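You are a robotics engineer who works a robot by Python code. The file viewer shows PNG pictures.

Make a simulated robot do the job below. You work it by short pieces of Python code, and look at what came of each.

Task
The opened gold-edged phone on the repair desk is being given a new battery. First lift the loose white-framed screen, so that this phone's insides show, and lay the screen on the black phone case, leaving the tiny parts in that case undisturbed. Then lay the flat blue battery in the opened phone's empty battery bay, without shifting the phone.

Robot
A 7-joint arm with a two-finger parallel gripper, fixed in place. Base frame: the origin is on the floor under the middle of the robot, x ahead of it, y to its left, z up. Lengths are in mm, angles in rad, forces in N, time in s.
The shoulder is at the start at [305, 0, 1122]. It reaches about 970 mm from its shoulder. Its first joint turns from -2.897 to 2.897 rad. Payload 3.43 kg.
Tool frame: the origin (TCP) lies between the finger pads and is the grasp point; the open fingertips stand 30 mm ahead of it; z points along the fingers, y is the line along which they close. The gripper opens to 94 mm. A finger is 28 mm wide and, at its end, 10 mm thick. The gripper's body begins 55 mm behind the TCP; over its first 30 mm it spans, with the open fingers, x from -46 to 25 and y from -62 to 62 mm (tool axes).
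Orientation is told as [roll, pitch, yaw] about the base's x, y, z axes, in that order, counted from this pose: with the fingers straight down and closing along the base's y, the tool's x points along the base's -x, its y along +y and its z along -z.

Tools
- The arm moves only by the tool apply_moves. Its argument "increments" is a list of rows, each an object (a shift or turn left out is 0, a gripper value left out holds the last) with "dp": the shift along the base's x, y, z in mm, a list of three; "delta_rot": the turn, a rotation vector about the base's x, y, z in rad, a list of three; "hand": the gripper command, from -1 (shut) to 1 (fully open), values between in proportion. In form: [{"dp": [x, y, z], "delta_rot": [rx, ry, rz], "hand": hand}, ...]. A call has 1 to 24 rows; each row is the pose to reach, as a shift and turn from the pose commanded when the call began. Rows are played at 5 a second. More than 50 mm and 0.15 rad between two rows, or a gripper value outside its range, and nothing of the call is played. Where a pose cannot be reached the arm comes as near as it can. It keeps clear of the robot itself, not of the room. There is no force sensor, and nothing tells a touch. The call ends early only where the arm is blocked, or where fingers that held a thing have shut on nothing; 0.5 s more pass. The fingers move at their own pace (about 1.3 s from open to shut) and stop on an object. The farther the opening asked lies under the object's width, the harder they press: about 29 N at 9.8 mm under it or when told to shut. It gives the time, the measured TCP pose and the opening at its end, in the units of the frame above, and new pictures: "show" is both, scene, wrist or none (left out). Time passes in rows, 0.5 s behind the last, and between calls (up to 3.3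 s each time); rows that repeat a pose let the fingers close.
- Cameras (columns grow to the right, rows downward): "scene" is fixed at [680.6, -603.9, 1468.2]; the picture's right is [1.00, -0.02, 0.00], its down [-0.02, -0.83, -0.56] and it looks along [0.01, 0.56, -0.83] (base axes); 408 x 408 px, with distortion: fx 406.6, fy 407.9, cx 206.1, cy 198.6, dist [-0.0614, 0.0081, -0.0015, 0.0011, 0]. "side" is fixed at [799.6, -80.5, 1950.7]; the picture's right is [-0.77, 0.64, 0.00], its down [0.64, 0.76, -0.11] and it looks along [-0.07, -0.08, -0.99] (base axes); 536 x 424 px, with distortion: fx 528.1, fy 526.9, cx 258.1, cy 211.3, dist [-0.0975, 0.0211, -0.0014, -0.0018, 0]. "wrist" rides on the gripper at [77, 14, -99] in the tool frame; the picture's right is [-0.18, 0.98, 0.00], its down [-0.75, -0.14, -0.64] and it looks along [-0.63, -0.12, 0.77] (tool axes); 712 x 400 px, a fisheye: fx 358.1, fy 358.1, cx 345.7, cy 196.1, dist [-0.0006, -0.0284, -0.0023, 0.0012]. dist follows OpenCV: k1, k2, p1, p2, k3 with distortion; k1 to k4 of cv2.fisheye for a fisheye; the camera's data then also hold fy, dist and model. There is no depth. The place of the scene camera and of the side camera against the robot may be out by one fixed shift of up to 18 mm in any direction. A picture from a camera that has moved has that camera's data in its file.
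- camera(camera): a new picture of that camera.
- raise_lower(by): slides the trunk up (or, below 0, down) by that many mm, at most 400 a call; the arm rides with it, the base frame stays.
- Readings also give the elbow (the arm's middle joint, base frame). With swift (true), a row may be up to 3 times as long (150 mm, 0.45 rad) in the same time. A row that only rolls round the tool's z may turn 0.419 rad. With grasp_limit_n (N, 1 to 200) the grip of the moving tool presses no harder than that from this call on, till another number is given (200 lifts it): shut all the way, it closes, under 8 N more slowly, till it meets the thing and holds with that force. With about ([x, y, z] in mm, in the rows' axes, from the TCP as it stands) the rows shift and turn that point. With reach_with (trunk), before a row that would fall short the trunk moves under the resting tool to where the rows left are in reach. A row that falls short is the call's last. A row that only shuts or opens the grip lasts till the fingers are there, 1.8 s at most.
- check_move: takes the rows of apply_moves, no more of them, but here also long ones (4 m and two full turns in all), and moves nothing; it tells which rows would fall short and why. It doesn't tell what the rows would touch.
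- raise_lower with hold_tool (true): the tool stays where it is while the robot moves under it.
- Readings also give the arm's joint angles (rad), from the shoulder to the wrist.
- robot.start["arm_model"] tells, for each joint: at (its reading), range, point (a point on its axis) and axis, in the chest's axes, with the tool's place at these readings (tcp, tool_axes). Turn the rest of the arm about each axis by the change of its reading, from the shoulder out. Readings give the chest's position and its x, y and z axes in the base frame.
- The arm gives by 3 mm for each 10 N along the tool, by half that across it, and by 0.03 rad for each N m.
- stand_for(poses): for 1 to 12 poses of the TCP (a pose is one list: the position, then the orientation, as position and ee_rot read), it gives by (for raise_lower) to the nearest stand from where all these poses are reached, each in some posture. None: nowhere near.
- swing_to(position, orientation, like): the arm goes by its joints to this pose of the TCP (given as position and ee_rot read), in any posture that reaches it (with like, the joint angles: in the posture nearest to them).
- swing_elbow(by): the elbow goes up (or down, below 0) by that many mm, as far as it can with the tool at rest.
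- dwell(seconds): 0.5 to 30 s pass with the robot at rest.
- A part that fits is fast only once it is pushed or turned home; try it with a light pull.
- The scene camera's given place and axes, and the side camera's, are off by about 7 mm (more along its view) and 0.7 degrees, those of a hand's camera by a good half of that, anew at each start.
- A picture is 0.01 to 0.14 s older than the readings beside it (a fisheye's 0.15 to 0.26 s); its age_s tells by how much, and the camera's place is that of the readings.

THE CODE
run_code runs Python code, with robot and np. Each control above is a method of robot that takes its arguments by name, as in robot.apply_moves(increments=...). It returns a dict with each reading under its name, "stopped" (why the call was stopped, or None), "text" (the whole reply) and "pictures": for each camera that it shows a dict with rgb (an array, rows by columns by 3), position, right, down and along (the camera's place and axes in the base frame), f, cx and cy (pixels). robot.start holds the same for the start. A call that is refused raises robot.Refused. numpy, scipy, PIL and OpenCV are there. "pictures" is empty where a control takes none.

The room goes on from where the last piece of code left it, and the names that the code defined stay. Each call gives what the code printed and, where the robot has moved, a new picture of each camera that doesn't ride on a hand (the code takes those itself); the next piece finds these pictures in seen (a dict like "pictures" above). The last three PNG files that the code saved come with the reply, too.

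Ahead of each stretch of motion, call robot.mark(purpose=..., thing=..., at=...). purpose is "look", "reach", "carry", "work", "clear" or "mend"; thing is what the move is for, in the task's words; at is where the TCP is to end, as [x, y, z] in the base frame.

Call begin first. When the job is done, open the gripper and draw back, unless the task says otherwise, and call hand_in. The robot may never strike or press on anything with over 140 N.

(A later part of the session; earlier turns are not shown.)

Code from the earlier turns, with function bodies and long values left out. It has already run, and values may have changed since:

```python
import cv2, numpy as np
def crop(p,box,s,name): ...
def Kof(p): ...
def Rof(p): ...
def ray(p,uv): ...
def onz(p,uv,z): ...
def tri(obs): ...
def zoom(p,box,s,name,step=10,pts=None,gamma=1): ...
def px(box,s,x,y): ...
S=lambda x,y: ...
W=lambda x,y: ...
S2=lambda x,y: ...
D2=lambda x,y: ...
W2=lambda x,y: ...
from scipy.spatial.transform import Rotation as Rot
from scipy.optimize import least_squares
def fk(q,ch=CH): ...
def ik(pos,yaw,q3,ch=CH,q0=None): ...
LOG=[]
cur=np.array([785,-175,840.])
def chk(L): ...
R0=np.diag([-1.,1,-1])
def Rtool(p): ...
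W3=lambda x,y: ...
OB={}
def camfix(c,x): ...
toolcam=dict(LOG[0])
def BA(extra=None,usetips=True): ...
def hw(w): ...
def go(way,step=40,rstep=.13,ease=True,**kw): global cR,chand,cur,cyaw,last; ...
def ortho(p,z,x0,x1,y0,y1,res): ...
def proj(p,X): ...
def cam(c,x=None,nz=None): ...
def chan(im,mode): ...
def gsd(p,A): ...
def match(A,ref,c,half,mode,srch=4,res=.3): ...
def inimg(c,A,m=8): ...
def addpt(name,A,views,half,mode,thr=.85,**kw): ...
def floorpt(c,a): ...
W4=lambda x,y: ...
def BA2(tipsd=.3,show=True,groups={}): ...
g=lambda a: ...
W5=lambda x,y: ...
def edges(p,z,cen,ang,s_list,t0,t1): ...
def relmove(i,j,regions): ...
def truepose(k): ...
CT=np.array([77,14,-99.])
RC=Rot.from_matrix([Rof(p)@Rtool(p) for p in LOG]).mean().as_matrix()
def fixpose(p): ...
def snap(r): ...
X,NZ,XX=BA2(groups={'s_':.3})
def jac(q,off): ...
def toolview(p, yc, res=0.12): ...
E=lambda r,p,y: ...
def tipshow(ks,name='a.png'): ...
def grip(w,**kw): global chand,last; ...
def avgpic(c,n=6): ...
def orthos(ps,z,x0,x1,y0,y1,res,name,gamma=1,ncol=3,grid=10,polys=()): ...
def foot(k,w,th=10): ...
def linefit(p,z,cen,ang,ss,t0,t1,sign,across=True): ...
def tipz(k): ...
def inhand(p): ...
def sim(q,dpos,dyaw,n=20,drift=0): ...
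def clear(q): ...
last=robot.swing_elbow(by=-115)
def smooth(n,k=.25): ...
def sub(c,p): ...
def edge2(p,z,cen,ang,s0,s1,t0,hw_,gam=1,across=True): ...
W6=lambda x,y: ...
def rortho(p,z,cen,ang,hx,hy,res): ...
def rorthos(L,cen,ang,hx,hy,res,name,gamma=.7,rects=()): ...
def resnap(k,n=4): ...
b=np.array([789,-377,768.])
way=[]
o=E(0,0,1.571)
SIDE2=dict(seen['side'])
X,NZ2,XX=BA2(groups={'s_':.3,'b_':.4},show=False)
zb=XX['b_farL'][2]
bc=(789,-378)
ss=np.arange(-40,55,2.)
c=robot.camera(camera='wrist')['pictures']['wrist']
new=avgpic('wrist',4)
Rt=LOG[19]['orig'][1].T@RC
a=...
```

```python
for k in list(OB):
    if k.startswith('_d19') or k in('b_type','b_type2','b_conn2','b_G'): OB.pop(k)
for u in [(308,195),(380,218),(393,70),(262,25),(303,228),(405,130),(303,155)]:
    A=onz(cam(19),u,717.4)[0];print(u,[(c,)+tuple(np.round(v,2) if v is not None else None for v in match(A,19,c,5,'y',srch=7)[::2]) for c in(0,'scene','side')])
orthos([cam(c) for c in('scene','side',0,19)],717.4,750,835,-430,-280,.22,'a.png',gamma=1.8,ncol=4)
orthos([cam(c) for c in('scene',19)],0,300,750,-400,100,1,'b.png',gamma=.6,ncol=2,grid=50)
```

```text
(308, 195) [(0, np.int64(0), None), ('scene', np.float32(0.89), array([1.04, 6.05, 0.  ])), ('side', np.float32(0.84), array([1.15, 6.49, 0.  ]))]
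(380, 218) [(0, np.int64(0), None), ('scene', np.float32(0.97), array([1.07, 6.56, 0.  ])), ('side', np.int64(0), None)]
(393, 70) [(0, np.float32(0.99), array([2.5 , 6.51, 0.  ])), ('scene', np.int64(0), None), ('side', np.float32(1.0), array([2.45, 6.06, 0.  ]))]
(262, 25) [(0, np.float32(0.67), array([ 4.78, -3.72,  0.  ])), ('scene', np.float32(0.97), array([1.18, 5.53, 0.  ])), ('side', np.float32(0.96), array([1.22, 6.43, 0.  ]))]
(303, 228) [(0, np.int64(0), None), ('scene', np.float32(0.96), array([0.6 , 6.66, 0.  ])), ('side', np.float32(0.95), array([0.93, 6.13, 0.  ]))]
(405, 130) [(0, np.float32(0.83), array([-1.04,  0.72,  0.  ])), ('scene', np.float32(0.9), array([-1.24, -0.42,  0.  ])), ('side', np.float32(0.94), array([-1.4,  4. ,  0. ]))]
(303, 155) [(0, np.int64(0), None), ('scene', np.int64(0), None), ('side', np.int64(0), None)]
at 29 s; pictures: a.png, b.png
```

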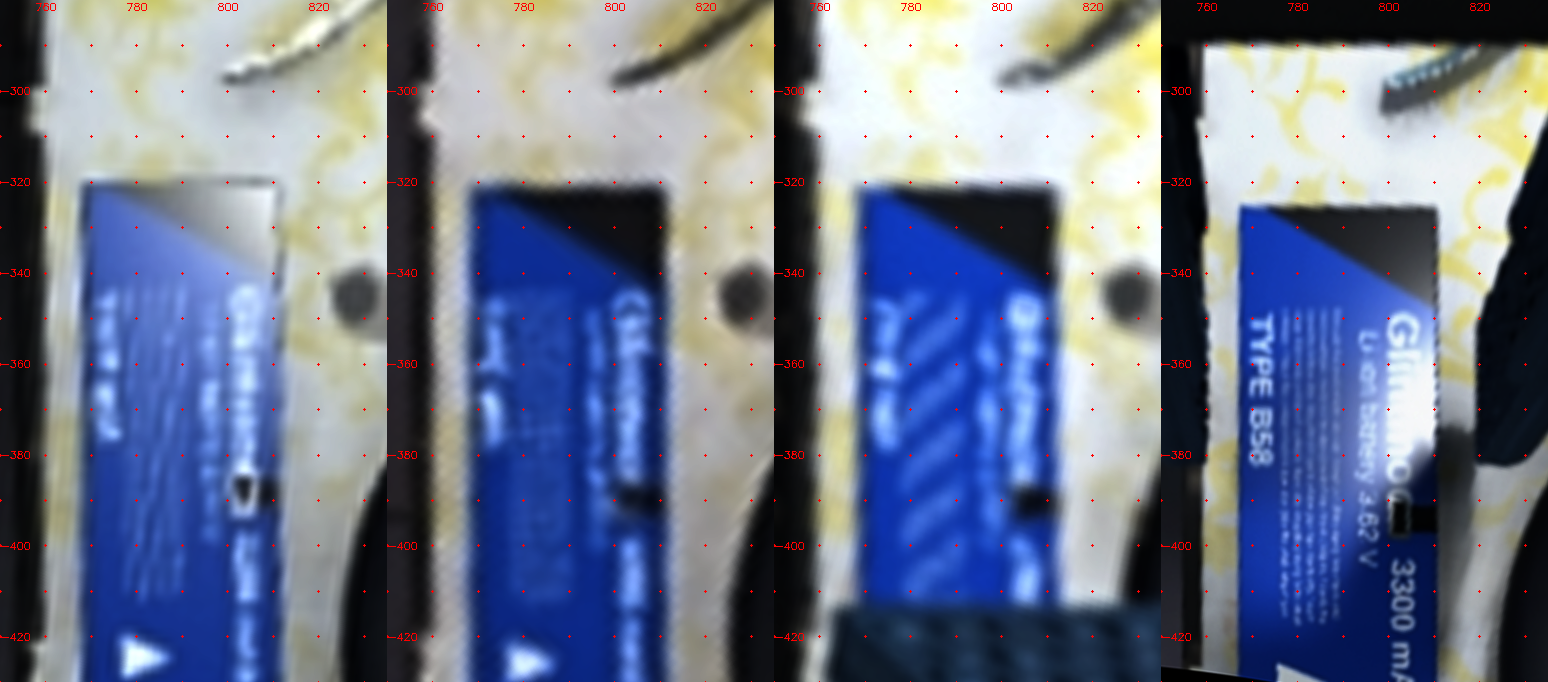

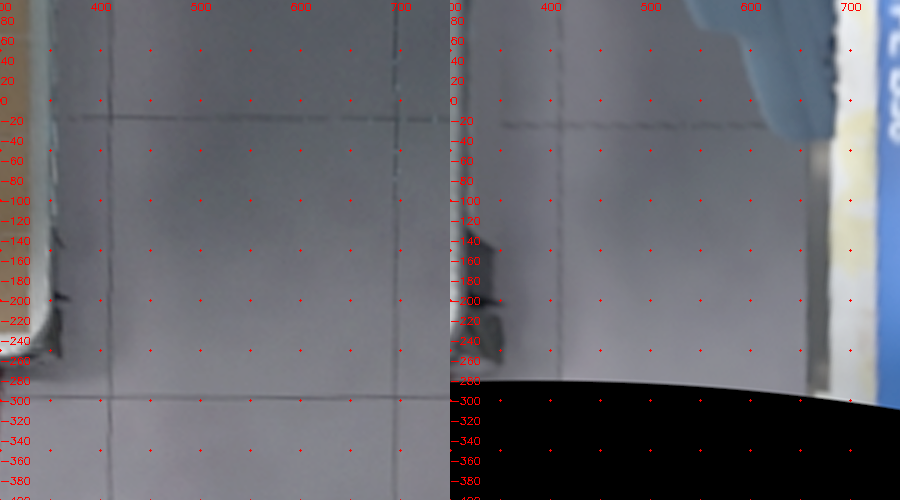

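```python
NZ[19]=np.array([1.1,6.3,0,0,0,0])
for u in [(308,195),(380,218),(393,70),(262,25),(303,228),(405,130),(303,155),(360,203),(395,198)]:
    A=onz(cam(19),u,717.4)[0];print(u,addpt('_d19%d_%d'%u,A,[19,0,'scene','side'],4.5,'y',thr=.87),end=';')
for n,u in {'b_type':W6(750,590),'b_type2':W6(730,420),'b_3300':W6(410,230),'b_G':W6(520,630)}.items():
    print(n,addpt(n,onz(cam(19),u,719.5)[0],[19,0,'scene','side'],5,'g',thr=.85))
for k in list(OB):
    if (k.startswith('_d19') or k in('b_type','b_type2','b_3300','b_G')) and 19 not in OB[k]: OB.pop(k)
OB['_f407_-16'][19]=proj(cam(19),floorpt(19,(409,-18)))[0]
OB['_f407_-16'][17]=proj(cam(17),floorpt(17,(409,-18)))[0];print(floorpt(17,(409,-18)))
Xo,NZo,XXo=X.copy(),dict(NZ),dict(XX)
X,NZ2,XX=BA2(groups={'s_':.3,'b_':.4},show=False);NZ.update(NZ2);NZ[18]=NZ[17]
print(X[6:21]*np.array([1,1,1,1e3,1e3,1e3]*2+[1,1,1]))
for k in XX:
    if k[:2] in('p_','b_','s_'):print(k,XX[k])
print(truepose(19));tipz(19);tipz(4)
zb=XX['b_farL'][2]
print('R',linefit(cam(19),zb,bc,1.571,np.arange(-40,0,1.),17,25,1),'L',linefit(cam(19),zb,bc,1.571,np.arange(-40,50,2.),-25,-19,-1),'far',linefit(cam(19),zb,bc,1.571,np.arange(-18,18,1.),48,64,1,False))
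```

```text
(308, 195) [0, 'scene', 'side', 19];(380, 218) [0, 'scene', 'side', 19];(393, 70) [0, 'scene', 'side', 19];(262, 25) ['scene', 'side', 19];(303, 228) [0, 'scene', 'side', 19];(405, 130) ['scene', 'side', 19];(303, 155) ['scene', 'side', 0];(360, 203) [0, 19];(395, 198) ['scene', 'side', 19];b_type [0, 'side', 19]
b_type2 [0, 'scene', 'side', 19]
b_3300 [0, 'side', 19]
b_G [0, 'side', 19]
[405.39 -18.29   0.  ]
cost 195.85827798795606 641
wrist [-0.71 -1.13 -4.24] [0.31 0.25 0.47] [ 9.88  2.15 -0.32] tipw,tipz,desk [ -0.64   0.02 716.91] [0.21 0.3  0.56]
0 [-0.31  0.4  -0.06] [-1.62 -1.55  0.28]
1 [ 0.45  0.03 -0.52] [-1.29 -0.57  0.64]
2 [-0.21 -0.78  0.  ] [-2.28  2.49 -2.99]
3 [ 0.52 -0.37  0.47] [-0.68  1.24  1.08]
4 [ 0.18 -0.79  0.26] [ 0.12 -1.27  0.42]
14 [-0.24  0.12 -0.43] [-0.   -1.18  4.11]
15 [0.01 1.24 1.18] [-0.18 -0.14 -0.36]
17 [-1.08 -0.52 -1.62] [-0.83  2.53 -6.2 ]
19 [0.37 4.87 0.27] [ 3.4  -1.23  0.91]
[-1.37  1.43 -0.57  6.14 -4.64 -6.41 -0.67 -0.19  1.09  5.37  5.69 -3.97 -7.45  4.08  1.64]
s_farL [765.33 -64.69 724.72]
s_farR [827.13 -58.32 724.68]
s_nearL [ 777.74 -181.63  724.88]
s_nearR [ 839.5  -175.44  724.75]
b_farL [ 767.59 -320.98  719.05]
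b_farR [ 810.5  -321.03  719.2 ]
b_nearL [ 767.2  -436.65  719.17]
b_nearR [ 810.1  -436.58  719.22]
p_glue1 [ 824.37 -162.79  718.58]
p_glue2 [ 811.8  -127.43  718.75]
p_logo [ 801.83 -100.81  718.61]
p_logo2 [801.56 -88.73 718.57]
p_label [835.19 -94.08 721.1 ]
p_conn [ 844.09 -130.25  720.64]
p_sim [ 838.18 -126.85  720.82]
p_flex [800.32 -66.98 719.3 ]
p_cam [824.16 -51.71 721.15]
p_blue [ 842.17 -173.37  719.36]
b_type [ 772.95 -349.66  719.34]
b_type2 [ 772.44 -373.97  719.35]
b_3300 [ 803.42 -404.37  720.05]
b_G [ 802.77 -348.33  718.67]
(array([ 788.29, -373.36,  768.33]), array([   3.63,   -6.49, 1573.9 ]))
19 tips [array([ 813.38, -373.09,  738.24]), array([ 762.98, -373.25,  738.42])]
4 tips [array([ 839.14, -114.8 ,  723.9 ]), array([ 761.97, -123.01,  723.85])]
R [21.7   1.36  0.09] L [-21.64   3.41   0.08] far [57.1   2.61  0.12]
at 29 s; pictures: none, as the robot has not moved
```

```python
robot.mark(purpose='reach',thing='flat blue battery',at=[789.7,-385.2,748.5])
o=E(-.002,0.002,1.567)
go([([789.4,-382,764],o,47.3),([789.7,-385.2,759.5],o,None),([789.7,-385.2,755.5],o,None),([789.7,-385.2,752.5],o,None),([789.7,-385.2,750.2],o,None),([789.7,-385.2,748.5],o,None)],grasp_limit_n=8)
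snap(last);k=len(LOG)-1;print(k)
def relmove2(i,j,pts,far=()):
    """pose of view j from patch matches with view i; pts: (uv in j, z, mode, half)"""
    if j not in NZ: NZ[j]=NZ[i].copy()
    for it in range(2):
        Y=[];V=[]
        for u,z,mode,half in pts:
            A=onz(cam(j),u,z)[0]
            if not inimg(i,A): continue
            res=.25 if z>600 else 1.5
            s,v,d=match(A,i,j,half,mode,srch=res*14,res=res)
            if s>.85: Y.append(A);V.append(v)
        Y=np.array(Y);V=np.array(V);d0=NZ[i]
        def f(d): return np.r_[(proj(cam(j,X,{j:d}),Y)-V).ravel(),(d-d0)/[5,5,5,.03,.03,.03]*.3]
        s=least_squares(f,NZ[j],x_scale=[1,1,1,.005,.005,.005],loss='soft_l1',f_scale=.3);NZ[j]=s.x
    print('n',len(Y),'med',np.median(abs(s.fun)),'corr',s.x[:3],s.x[3:]*1000);print(j,*truepose(j));tipz(j)
PB=[(u,zb,'g',5) for u in[(298,60),(303,85),(310,100),(385,125),(390,170),(325,185),(345,160),(340,50),(355,45),(325,222),(400,212)]]+[(u,716.9,'y',4) for u in[(255,30),(400,80),(303,222)]]+[(u,150,'g',25) for u in[(545,20),(630,28),(530,195),(605,185),(680,170)]]
relmove2(19,k,PB);tipshow([19,k])
```

```text
clock: 29.8
position: [789.4, -385.6, 751.2]
ee_rot: [-0.003, -0.001, 1.565]
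gripper_width: 47.8
joint angles: [0.007, 1.159, 1.463, 1.379, 1.998, 1.588, 0.216]
elbow: [680.3, -43.6, 963.1]
joints allow a turn about the tool's z of: [2.793, -3.665]
trunk travel left (down, up): [-237.0, 253.0]
chest position: [308.9, -3.8, 1124.5]
chest axes: [[1.0, 0.0, -0.0035], [0.0, 1.0, 0.0029], [0.0035, -0.0029, 1.0]]
20
n 6 med 0.05038494376196925 corr [ 0.34  2.01 -2.19] [-0.25 -4.8   2.06]
20 [ 789.14 -383.51  748.99] [   0.02   -1.09 1570.47]
20 tips [array([ 813.04, -383.48,  718.99]), array([ 765.24, -383.47,  718.99])]
at 30 s; pictures: scene, side, w.png, a.png
```

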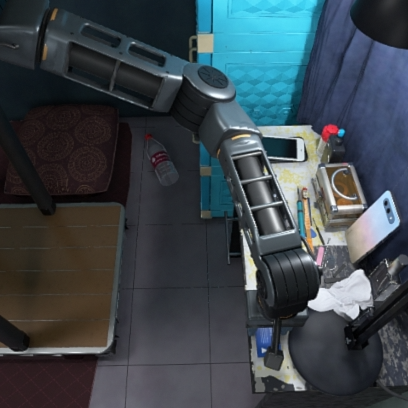

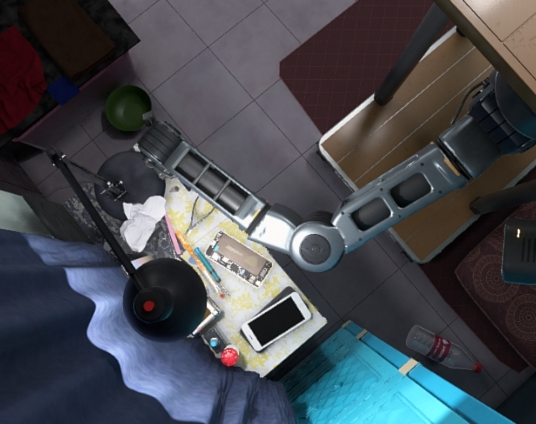

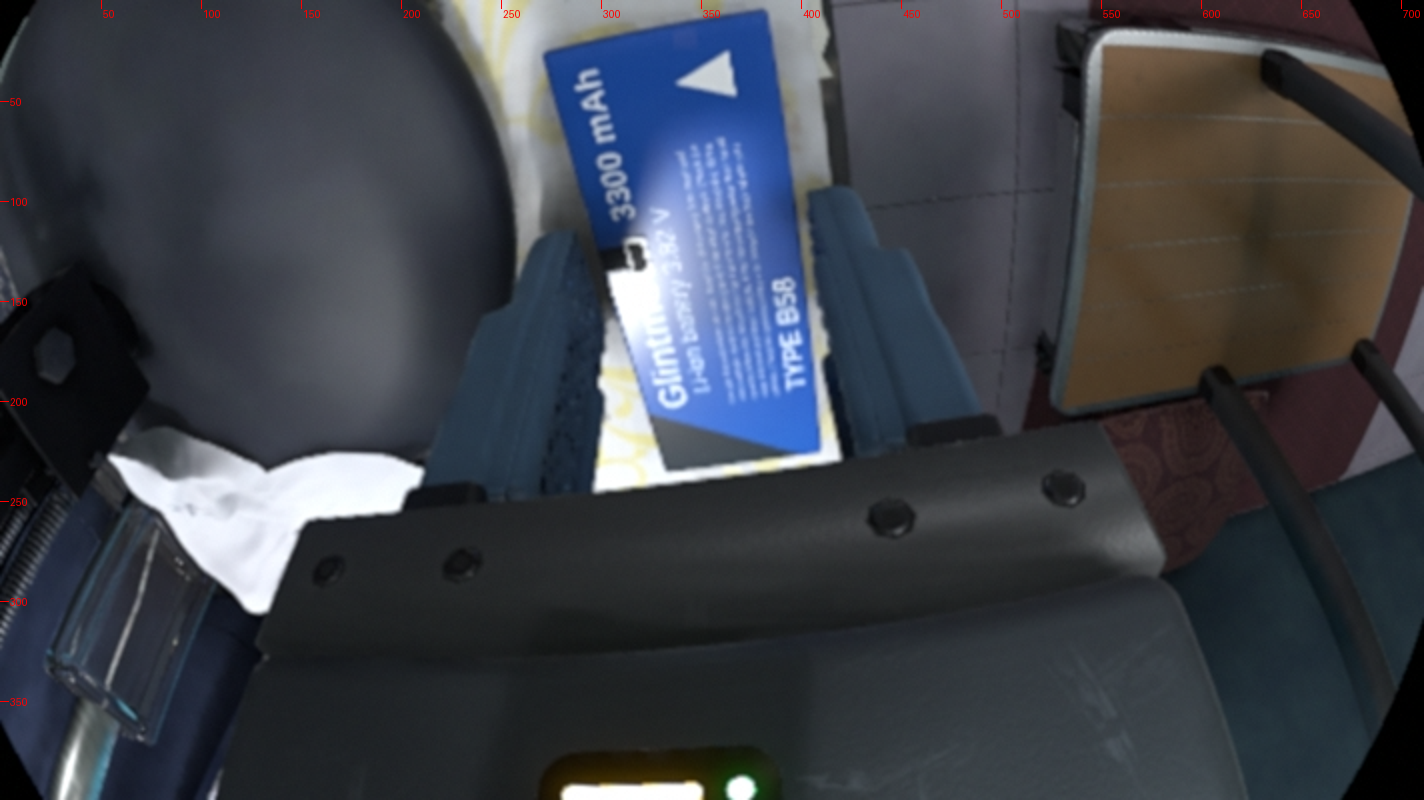

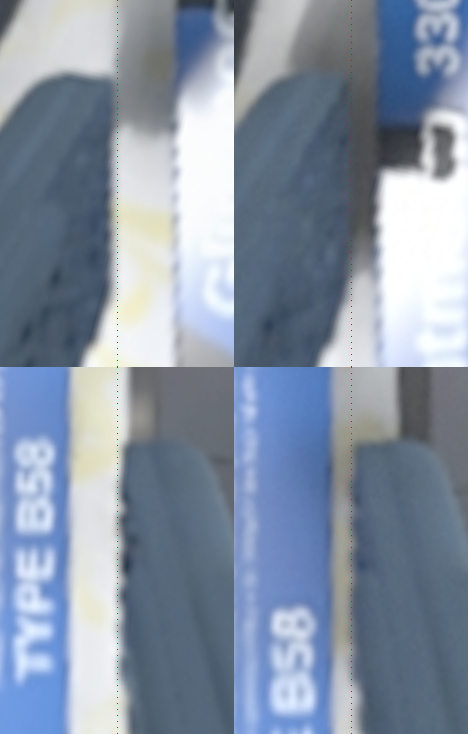

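```python
def inhandb(p,z=30):
    t=camfix(toolcam,X);t['rgb']=p['rgb'][...,[0,0,0]]
    R=linefit(t,z,(0,0),0,np.arange(12,48,1.),18,22.6,1);L=linefit(t,z,(0,0),0,np.r_[np.arange(-55,-38,1.),np.arange(16,48,1.)],-23.5,-19.5,-1)
    N=linefit(t,z,(0,0),0,np.arange(-18,18,1.),47,58,1,False);Fa=linefit(t,z,(0,0),0,np.arange(-18,18,1.),-68,-56,-1,False)
    print('R',R,'L',L,'near',N,'far',Fa,'w %.2f l %.2f'%(R[0]+.03*R[1]-L[0]-.03*L[1],N[0]-Fa[0]))
    return R,L,N,Fa
inhandb(LOG[20])
zoom(LOG[20],(240,0,440,250),5,'a.png',gamma=.8)
print('side len',[edge2(cam('side'),719.2,bc,1.571,-15,0,t,5,gm,False) for gm in(1,2.2) for t in(-58,57)],'wid',[edge2(cam('side'),719.2,bc,1.571,a,b,t,3.5,gm) for gm in(1,2.2) for t,a,b in((-21,38,52),(21,-50,-5))])
```

```text
R [20.71 -1.5   0.08] L [-21.74  -1.58   0.08] near [51.81 -0.06  0.03] far [-62.08   1.72   0.12] w 42.46 l 113.88
side len [-58.46, 57.23, -58.8, 57.8] wid [-21.52, 21.32, -22.02, 21.67]
at 30 s; pictures: a.png
```

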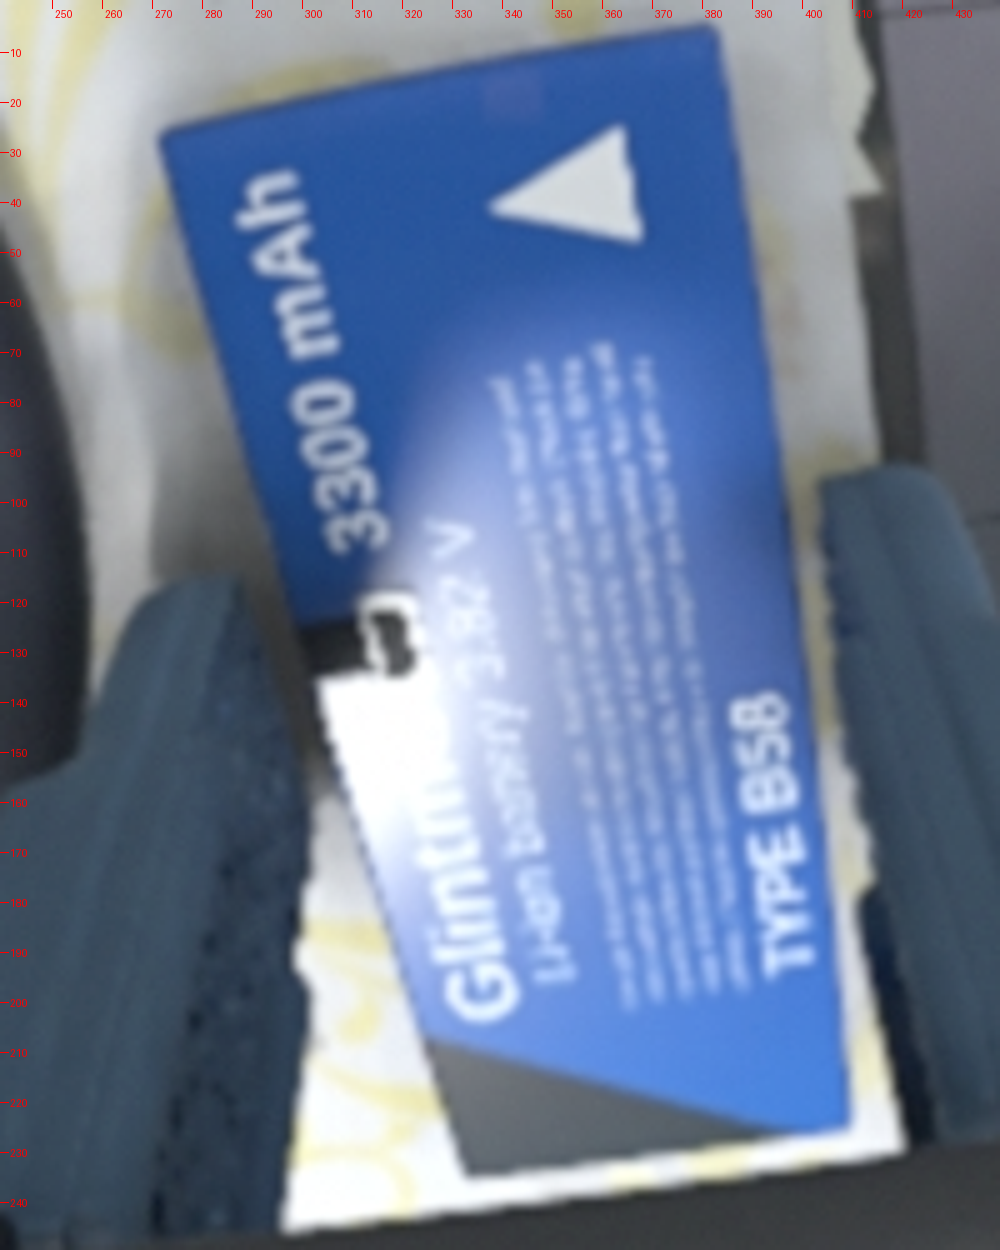

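```python
tc=camfix(toolcam,X)
def onx(uv,x=13.3):
    d=ray(tc,uv);t=(x-tc['position'][0])/d[:,0];return tc['position']+d*t[:,None]
print(onx([(287,114.5),(272,116.5),(263,128),(255,151),(241,158),(227,195),(211,243)]))
print(onx([(404,94.5),(420,92.5),(430,101),(440,124),(453,126),(472,163),(489,207)]))
for k in('b_farL','b_farR'): pass
W7=lambda x,y:px((240,0),5,x,y)
OB['b_farL'][20]=W7(851,1127);OB['b_farR'][20]=W7(465,1179);OB['b_nearL'][20]=W7(717,25);OB['b_nearR'][20]=W7(157,134)
for k in list(OB):
    if 19 in OB[k] and 20 not in OB[k] and not k.startswith('_f') and inimg(20,XX[k],5):
        A=onz(cam(19),OB[k][19],XX[k][2])[0];s,u,d=match(A,19,20,3.5,'y' if k[0]=='_' else 'g');print(k,s,d)
        if s>.88: OB[k][20]=u
OB['_f407_-16'][20]=proj(cam(20),floorpt(20,(409,-18)))[0]
for u in [(245,20),(300,8),(412,30)]:
    A=onz(cam(20),u,717)[0];print(u,addpt('_d20%d_%d'%u,A,[20,'scene','side'],4,'y',thr=.87),end=';')
X,NZ2,XX=BA2(groups={'s_':.3,'b_':.4},show=False);NZ.update(NZ2);NZ[18]=NZ[17]
for k in XX:
    if k[:2] in('b_',):print(k,XX[k])
print(truepose(19),truepose(20));tipz(20)
orthos([cam(c) for c in('side',0,19,20)],717,790,860,-450,-340,.19,'a.png',gamma=.6,ncol=4,polys=foot(20,47.8)+foot(20,47.8,13))
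```

```text
[[ 13.3  -24.16  29.75]
 [ 13.3  -31.04  30.74]
 [ 13.3  -33.28  21.67]
 [ 13.3  -32.98   4.56]
 [ 13.3  -37.9    1.51]
 [ 13.3  -37.71 -19.33]
 [ 13.3  -37.26 -40.07]]
[[ 13.3   24.92  30.12]
 [ 13.3   31.55  29.98]
 [ 13.3   33.93  21.14]
 [ 13.3   33.78   2.77]
 [ 13.3   37.82   0.35]
 [ 13.3   38.22 -21.46]
 [ 13.3   37.56 -40.34]]
_d19308_195 0.98971534 [-1.15 -0.47  0.  ]
_d19393_70 0 None
_d19262_25 0.9927391 [-0.95  1.57  0.  ]
_d19405_130 0.6828854 [0.78 0.48 0.  ]
b_type 0.95195305 [-0.16  0.21  0.  ]
b_type2 0.95485526 [-0.07  0.69  0.  ]
b_3300 0.92776126 [-0.76  1.15  0.  ]
b_G 0.9078608 [-0.88  0.    0.  ]
(245, 20) ['scene', 20];(300, 8) ['scene', 20];(412, 30) ['scene', 'side', 20];cost 204.75005968948696 671
wrist [-0.68 -1.15 -4.23] [0.3  0.24 0.46] [10.11  1.94 -0.23] tipw,tipz,desk [ -0.65   0.02 716.9 ] [0.21 0.3  0.53]
0 [-0.27  0.41 -0.15] [-1.8  -1.45  0.07]
1 [ 0.43  0.05 -0.57] [-1.3  -0.35  0.63]
2 [-0.23 -0.76 -0.03] [-2.3   2.74 -2.96]
3 [ 0.52 -0.35  0.46] [-0.7   1.34  1.07]
4 [ 0.18 -0.77  0.25] [ 0.1  -1.18  0.4 ]
14 [-0.23  0.13 -0.44] [-0.05 -1.09  3.94]
15 [0.03 1.26 1.18] [-0.21 -0.03 -0.51]
17 [-1.11 -0.48 -1.65] [-0.85  2.78 -6.21]
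19 [0.3  5.29 0.13] [ 2.52 -0.59  0.02]
20 [ 0.03 -0.09  0.32] [ 0.67 -2.04  1.44]
b_farL [ 767.72 -320.91  718.99]
b_farR [ 810.57 -321.01  719.14]
b_nearL [ 767.24 -436.57  719.17]
b_nearR [ 810.09 -436.64  719.21]
b_type [ 772.9  -349.49  719.42]
b_type2 [ 772.37 -373.76  719.47]
b_3300 [ 803.25 -404.13  720.23]
b_G [ 802.72 -348.24  718.62]
(array([ 788.27, -373.04,  768.12]), array([   3.89,   -5.64, 1572.81])) (array([ 789.2 , -385.58,  751.57]), array([  -1.82,   -1.68, 1568.21]))
20 tips [array([ 813.15, -385.59,  721.62]), array([ 765.35, -385.47,  721.53])]
at 30 s; pictures: a.png
```

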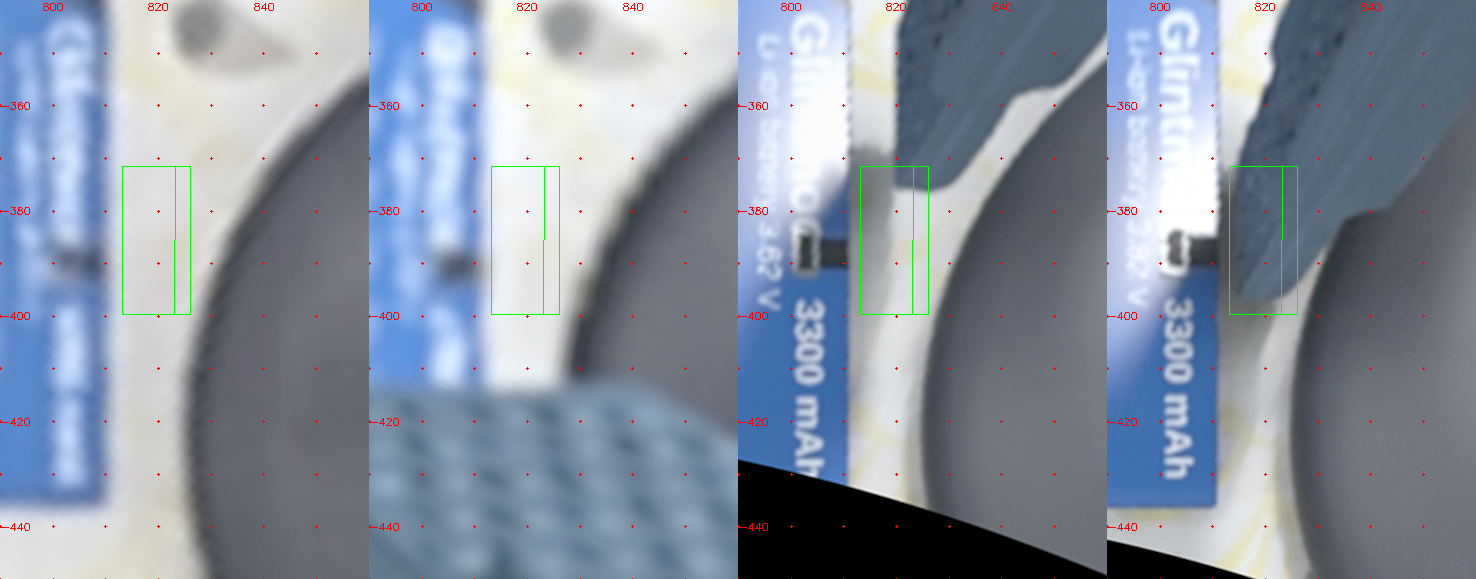

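```python
go([([789.6,-385.2,750.6],o,None)])
grip(32,grasp_limit_n=8)
snap(last);print(len(LOG)-1);inhandb(LOG[-1]);tipshow([20,21])
```

```text
clock: 30.2
position: [789.3, -385.6, 751.2]
ee_rot: [-0.001, 0.001, 1.565]
gripper_width: 47.5
joint angles: [0.007, 1.159, 1.463, 1.379, 1.998, 1.588, 0.216]
elbow: [680.3, -43.6, 963.1]
joints allow a turn about the tool's z of: [2.793, -3.665]
trunk travel left (down, up): [-237.0, 253.0]
chest position: [308.9, -3.8, 1124.4]
chest axes: [[1.0, 0.0001, -0.0036], [-0.0001, 1.0, 0.0029], [0.0036, -0.0029, 1.0]]
clock: 31.2
position: [789.3, -385.4, 751.2]
ee_rot: [-0.001, -0.001, 1.565]
gripper_width: 43.2
joint angles: [0.007, 1.161, 1.463, 1.379, 1.997, 1.588, 0.216]
elbow: [680.3, -43.6, 963.1]
joints allow a turn about the tool's z of: [2.793, -3.665]
trunk travel left (down, up): [-237.0, 253.0]
chest position: [309.0, -3.9, 1124.4]
chest axes: [[1.0, 0.0, -0.0036], [0.0, 1.0, 0.0029], [0.0036, -0.0029, 1.0]]
21
R [21.62 -0.66  0.07] L [-21.53   1.98   0.06] near [51.1  -0.94  0.04] far [-64.39   0.62   0.12] w 43.07 l 115.49
at 31 s; pictures: scene, side, w.png, a.png
```

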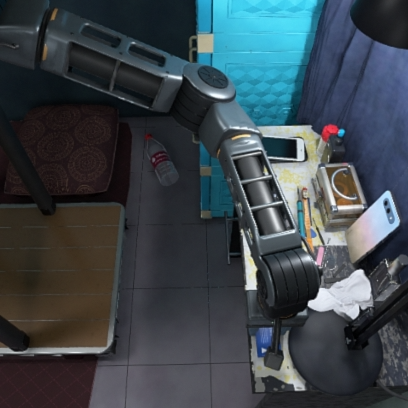

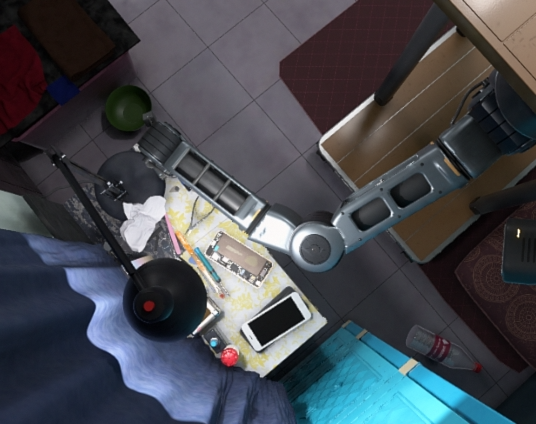

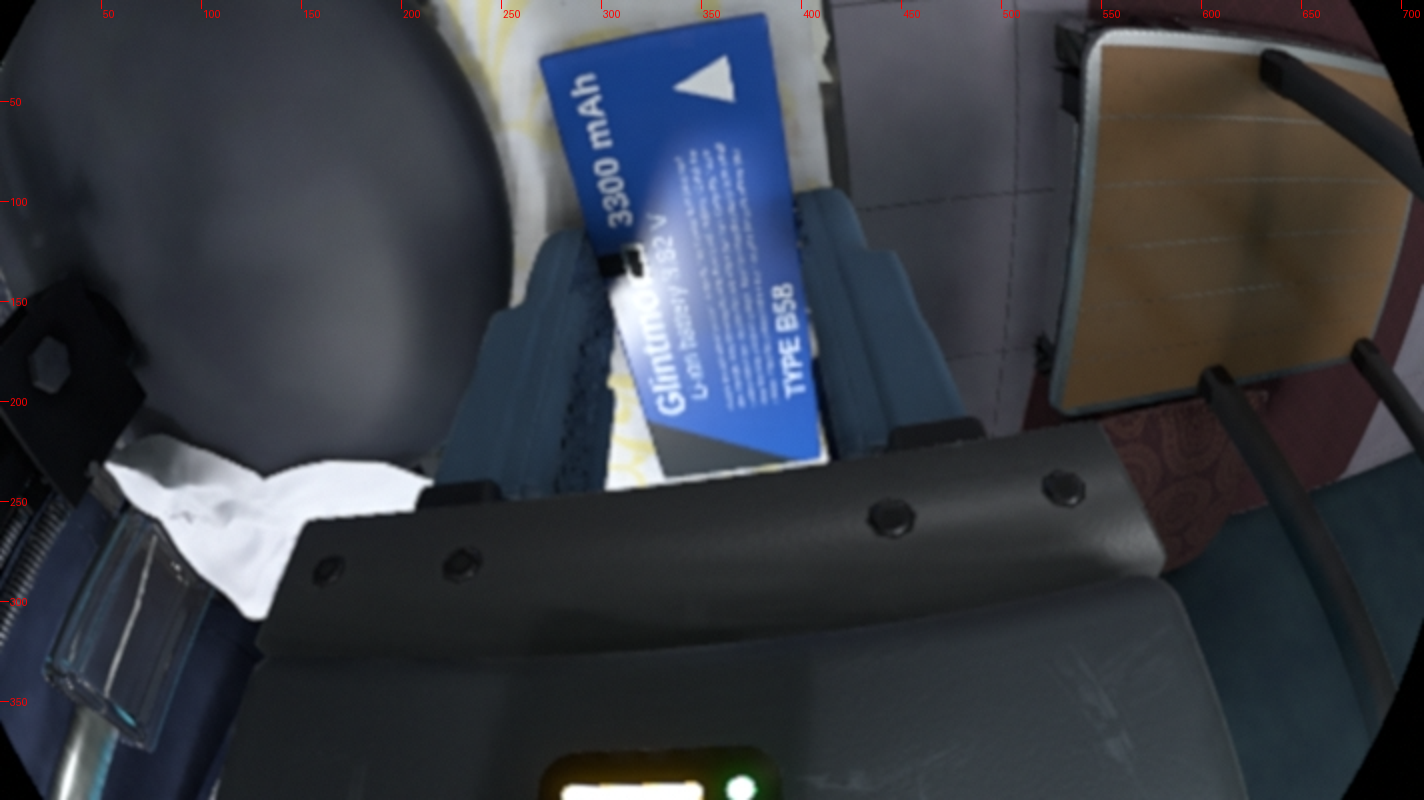

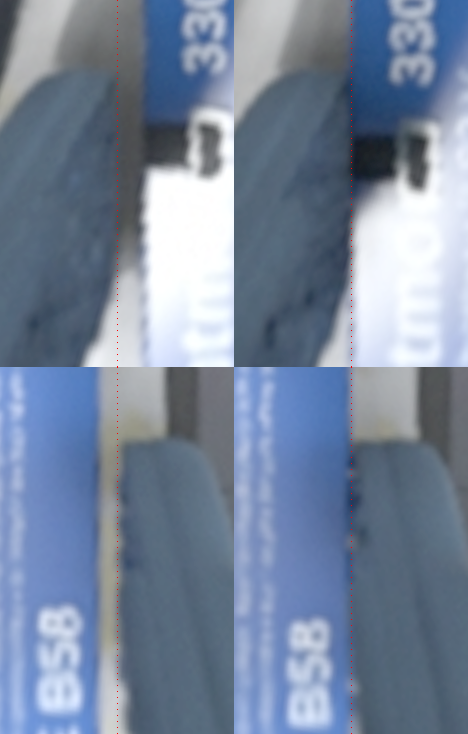

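```python
robot.mark(purpose='carry',thing='flat blue battery',at=[814.9,-134.7,756])
go([([789.6,-385.2,753],o,None),([789.6,-385.2,757.5],o,None),([789.6,-385.2,760],o,None)])
snap(last);print(len(LOG)-1);inhandb(LOG[-1]);
qn=np.array(last['joint angles']);ch=np.array(last['chest position']);qb=sim(qn,[25,250,0],.32,drift=.05);print(qb,clear(qb))
chk([[790,-380,772,1.57],[815,-135,772,1.885],[815,-135,755,1.885]]);
```

```text
clock: 32.1
position: [788.8, -385.9, 760.8]
ee_rot: [0.002, -0.001, 1.566]
gripper_width: 43.2
joint angles: [0.007, 1.173, 1.456, 1.388, 1.984, 1.602, 0.211]
elbow: [674.6, -40.8, 968.5]
joints allow a turn about the tool's z of: [2.793, -3.665]
trunk travel left (down, up): [-237.0, 253.0]
chest position: [309.0, -3.9, 1124.4]
chest axes: [[1.0, 0.0, -0.0036], [0.0, 1.0, 0.0029], [0.0036, -0.0029, 1.0]]
22
R [ 22.43 -22.35   0.12] L [-21.59   2.53   0.07] near [50.95 -2.73  0.05] far [-64.39   1.07   0.12] w 43.27 l 115.34
[-0.61  1.14  1.57  1.77  2.    1.65  0.11] (array([628.35, 174.58, 954.15]), np.float64(50.53665717042476))
[[790, -380, 772, 1.57], [815, -135, 772, 1.885], [815, -135, 755, 1.885]] 
   every row is in reach
at 32 s; pictures: scene, side, w.png
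```

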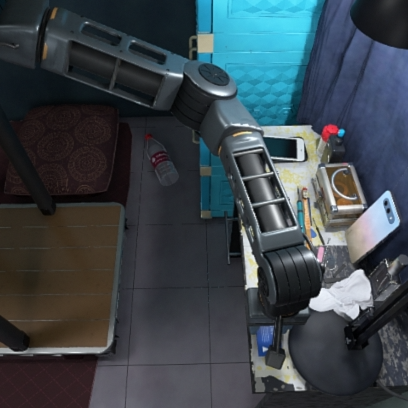

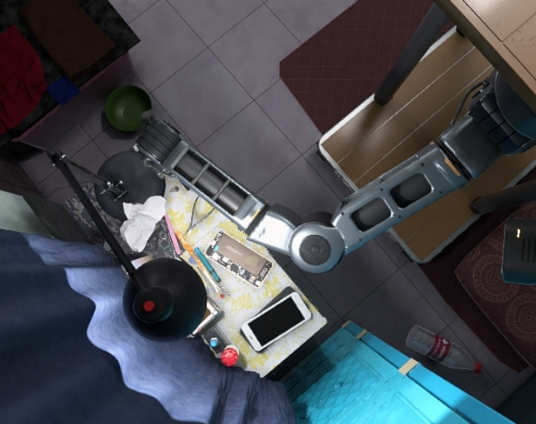

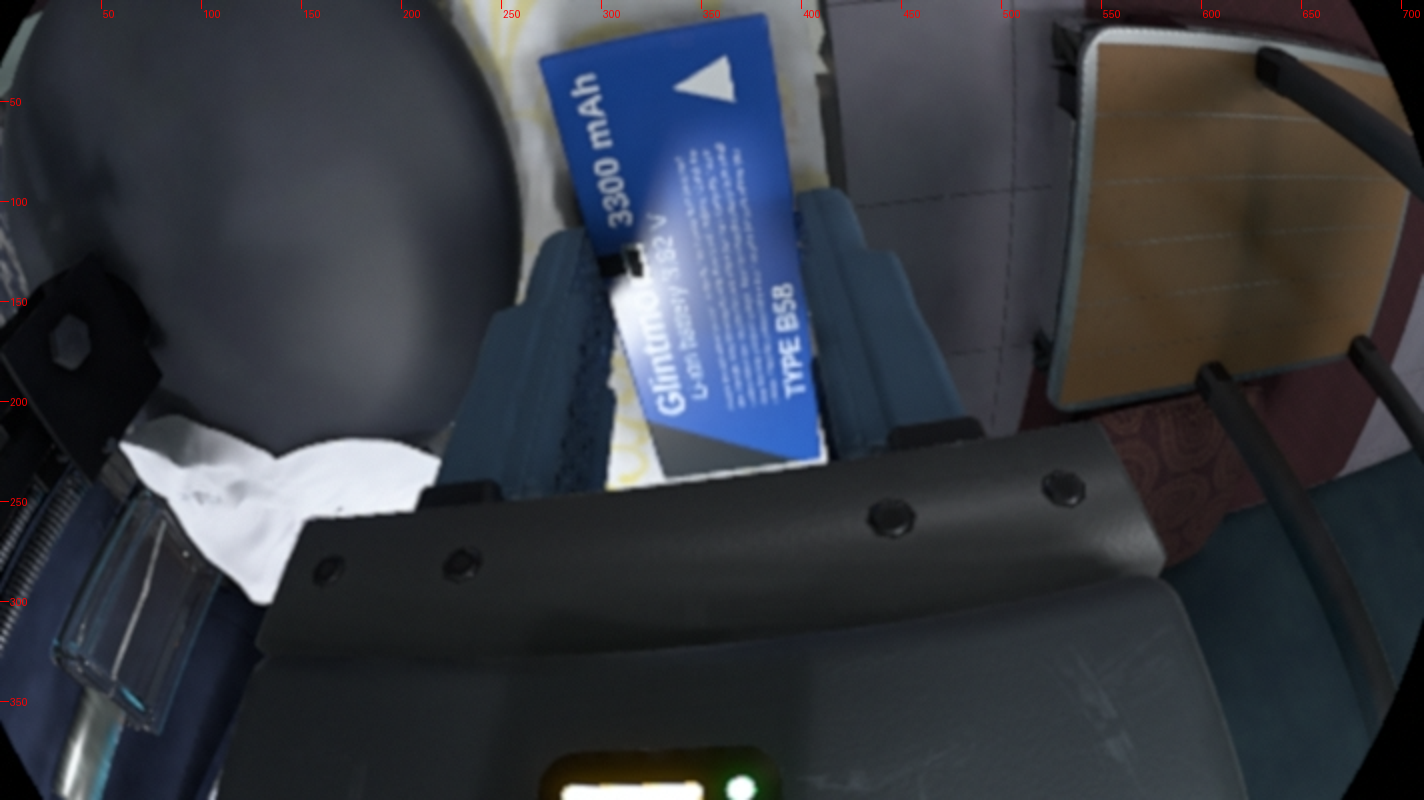

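```python
a=cur.copy();b=np.array([815,-134.7,759.]);way=[([789.8,-383,767],o,None)]
for i,s in enumerate(smooth(11,.3)):
    pos=np.array([789.8,-383,0])+(b-[789.8,-383,0])*s;pos[2]=772 if s<.75 else 772-(s-.75)/.25*9.5
    way.append((pos,E(0,.002,1.567+(1.885-1.567)*s),None))
o=E(0,.002,1.885)
way+=[(b+[0,0,1],o,None),(b,o,None)]
go(way,step=50)
snap(last);k=len(LOG)-1;print(k);inhandb(LOG[-1]);
zoom(LOG[k],(180,0,460,250),5,'a.png',gamma=.7)
```

```text
clock: 35.3
position: [815.5, -133.7, 759.3]
ee_rot: [0.002, 0.0, 1.886]
gripper_width: 43.2
joint angles: [-0.606, 1.11, 1.543, 1.754, 2.021, 1.676, 0.136]
elbow: [623.4, 174.6, 943.0]
joints allow a turn about the tool's z of: [2.967, -3.316]
trunk travel left (down, up): [-237.0, 253.0]
chest position: [309.0, -3.4, 1124.3]
chest axes: [[1.0, 0.0002, -0.0036], [-0.0002, 1.0, 0.0025], [0.0036, -0.0025, 1.0]]
23
R [21.46 15.65  0.1 ] L [-22.22 -26.79   0.23] near [ 52.91 119.76   0.3 ] far [-64.69  36.69   0.48] w 44.96 l 117.59
at 35 s; pictures: scene, side, w.png, a.png
```

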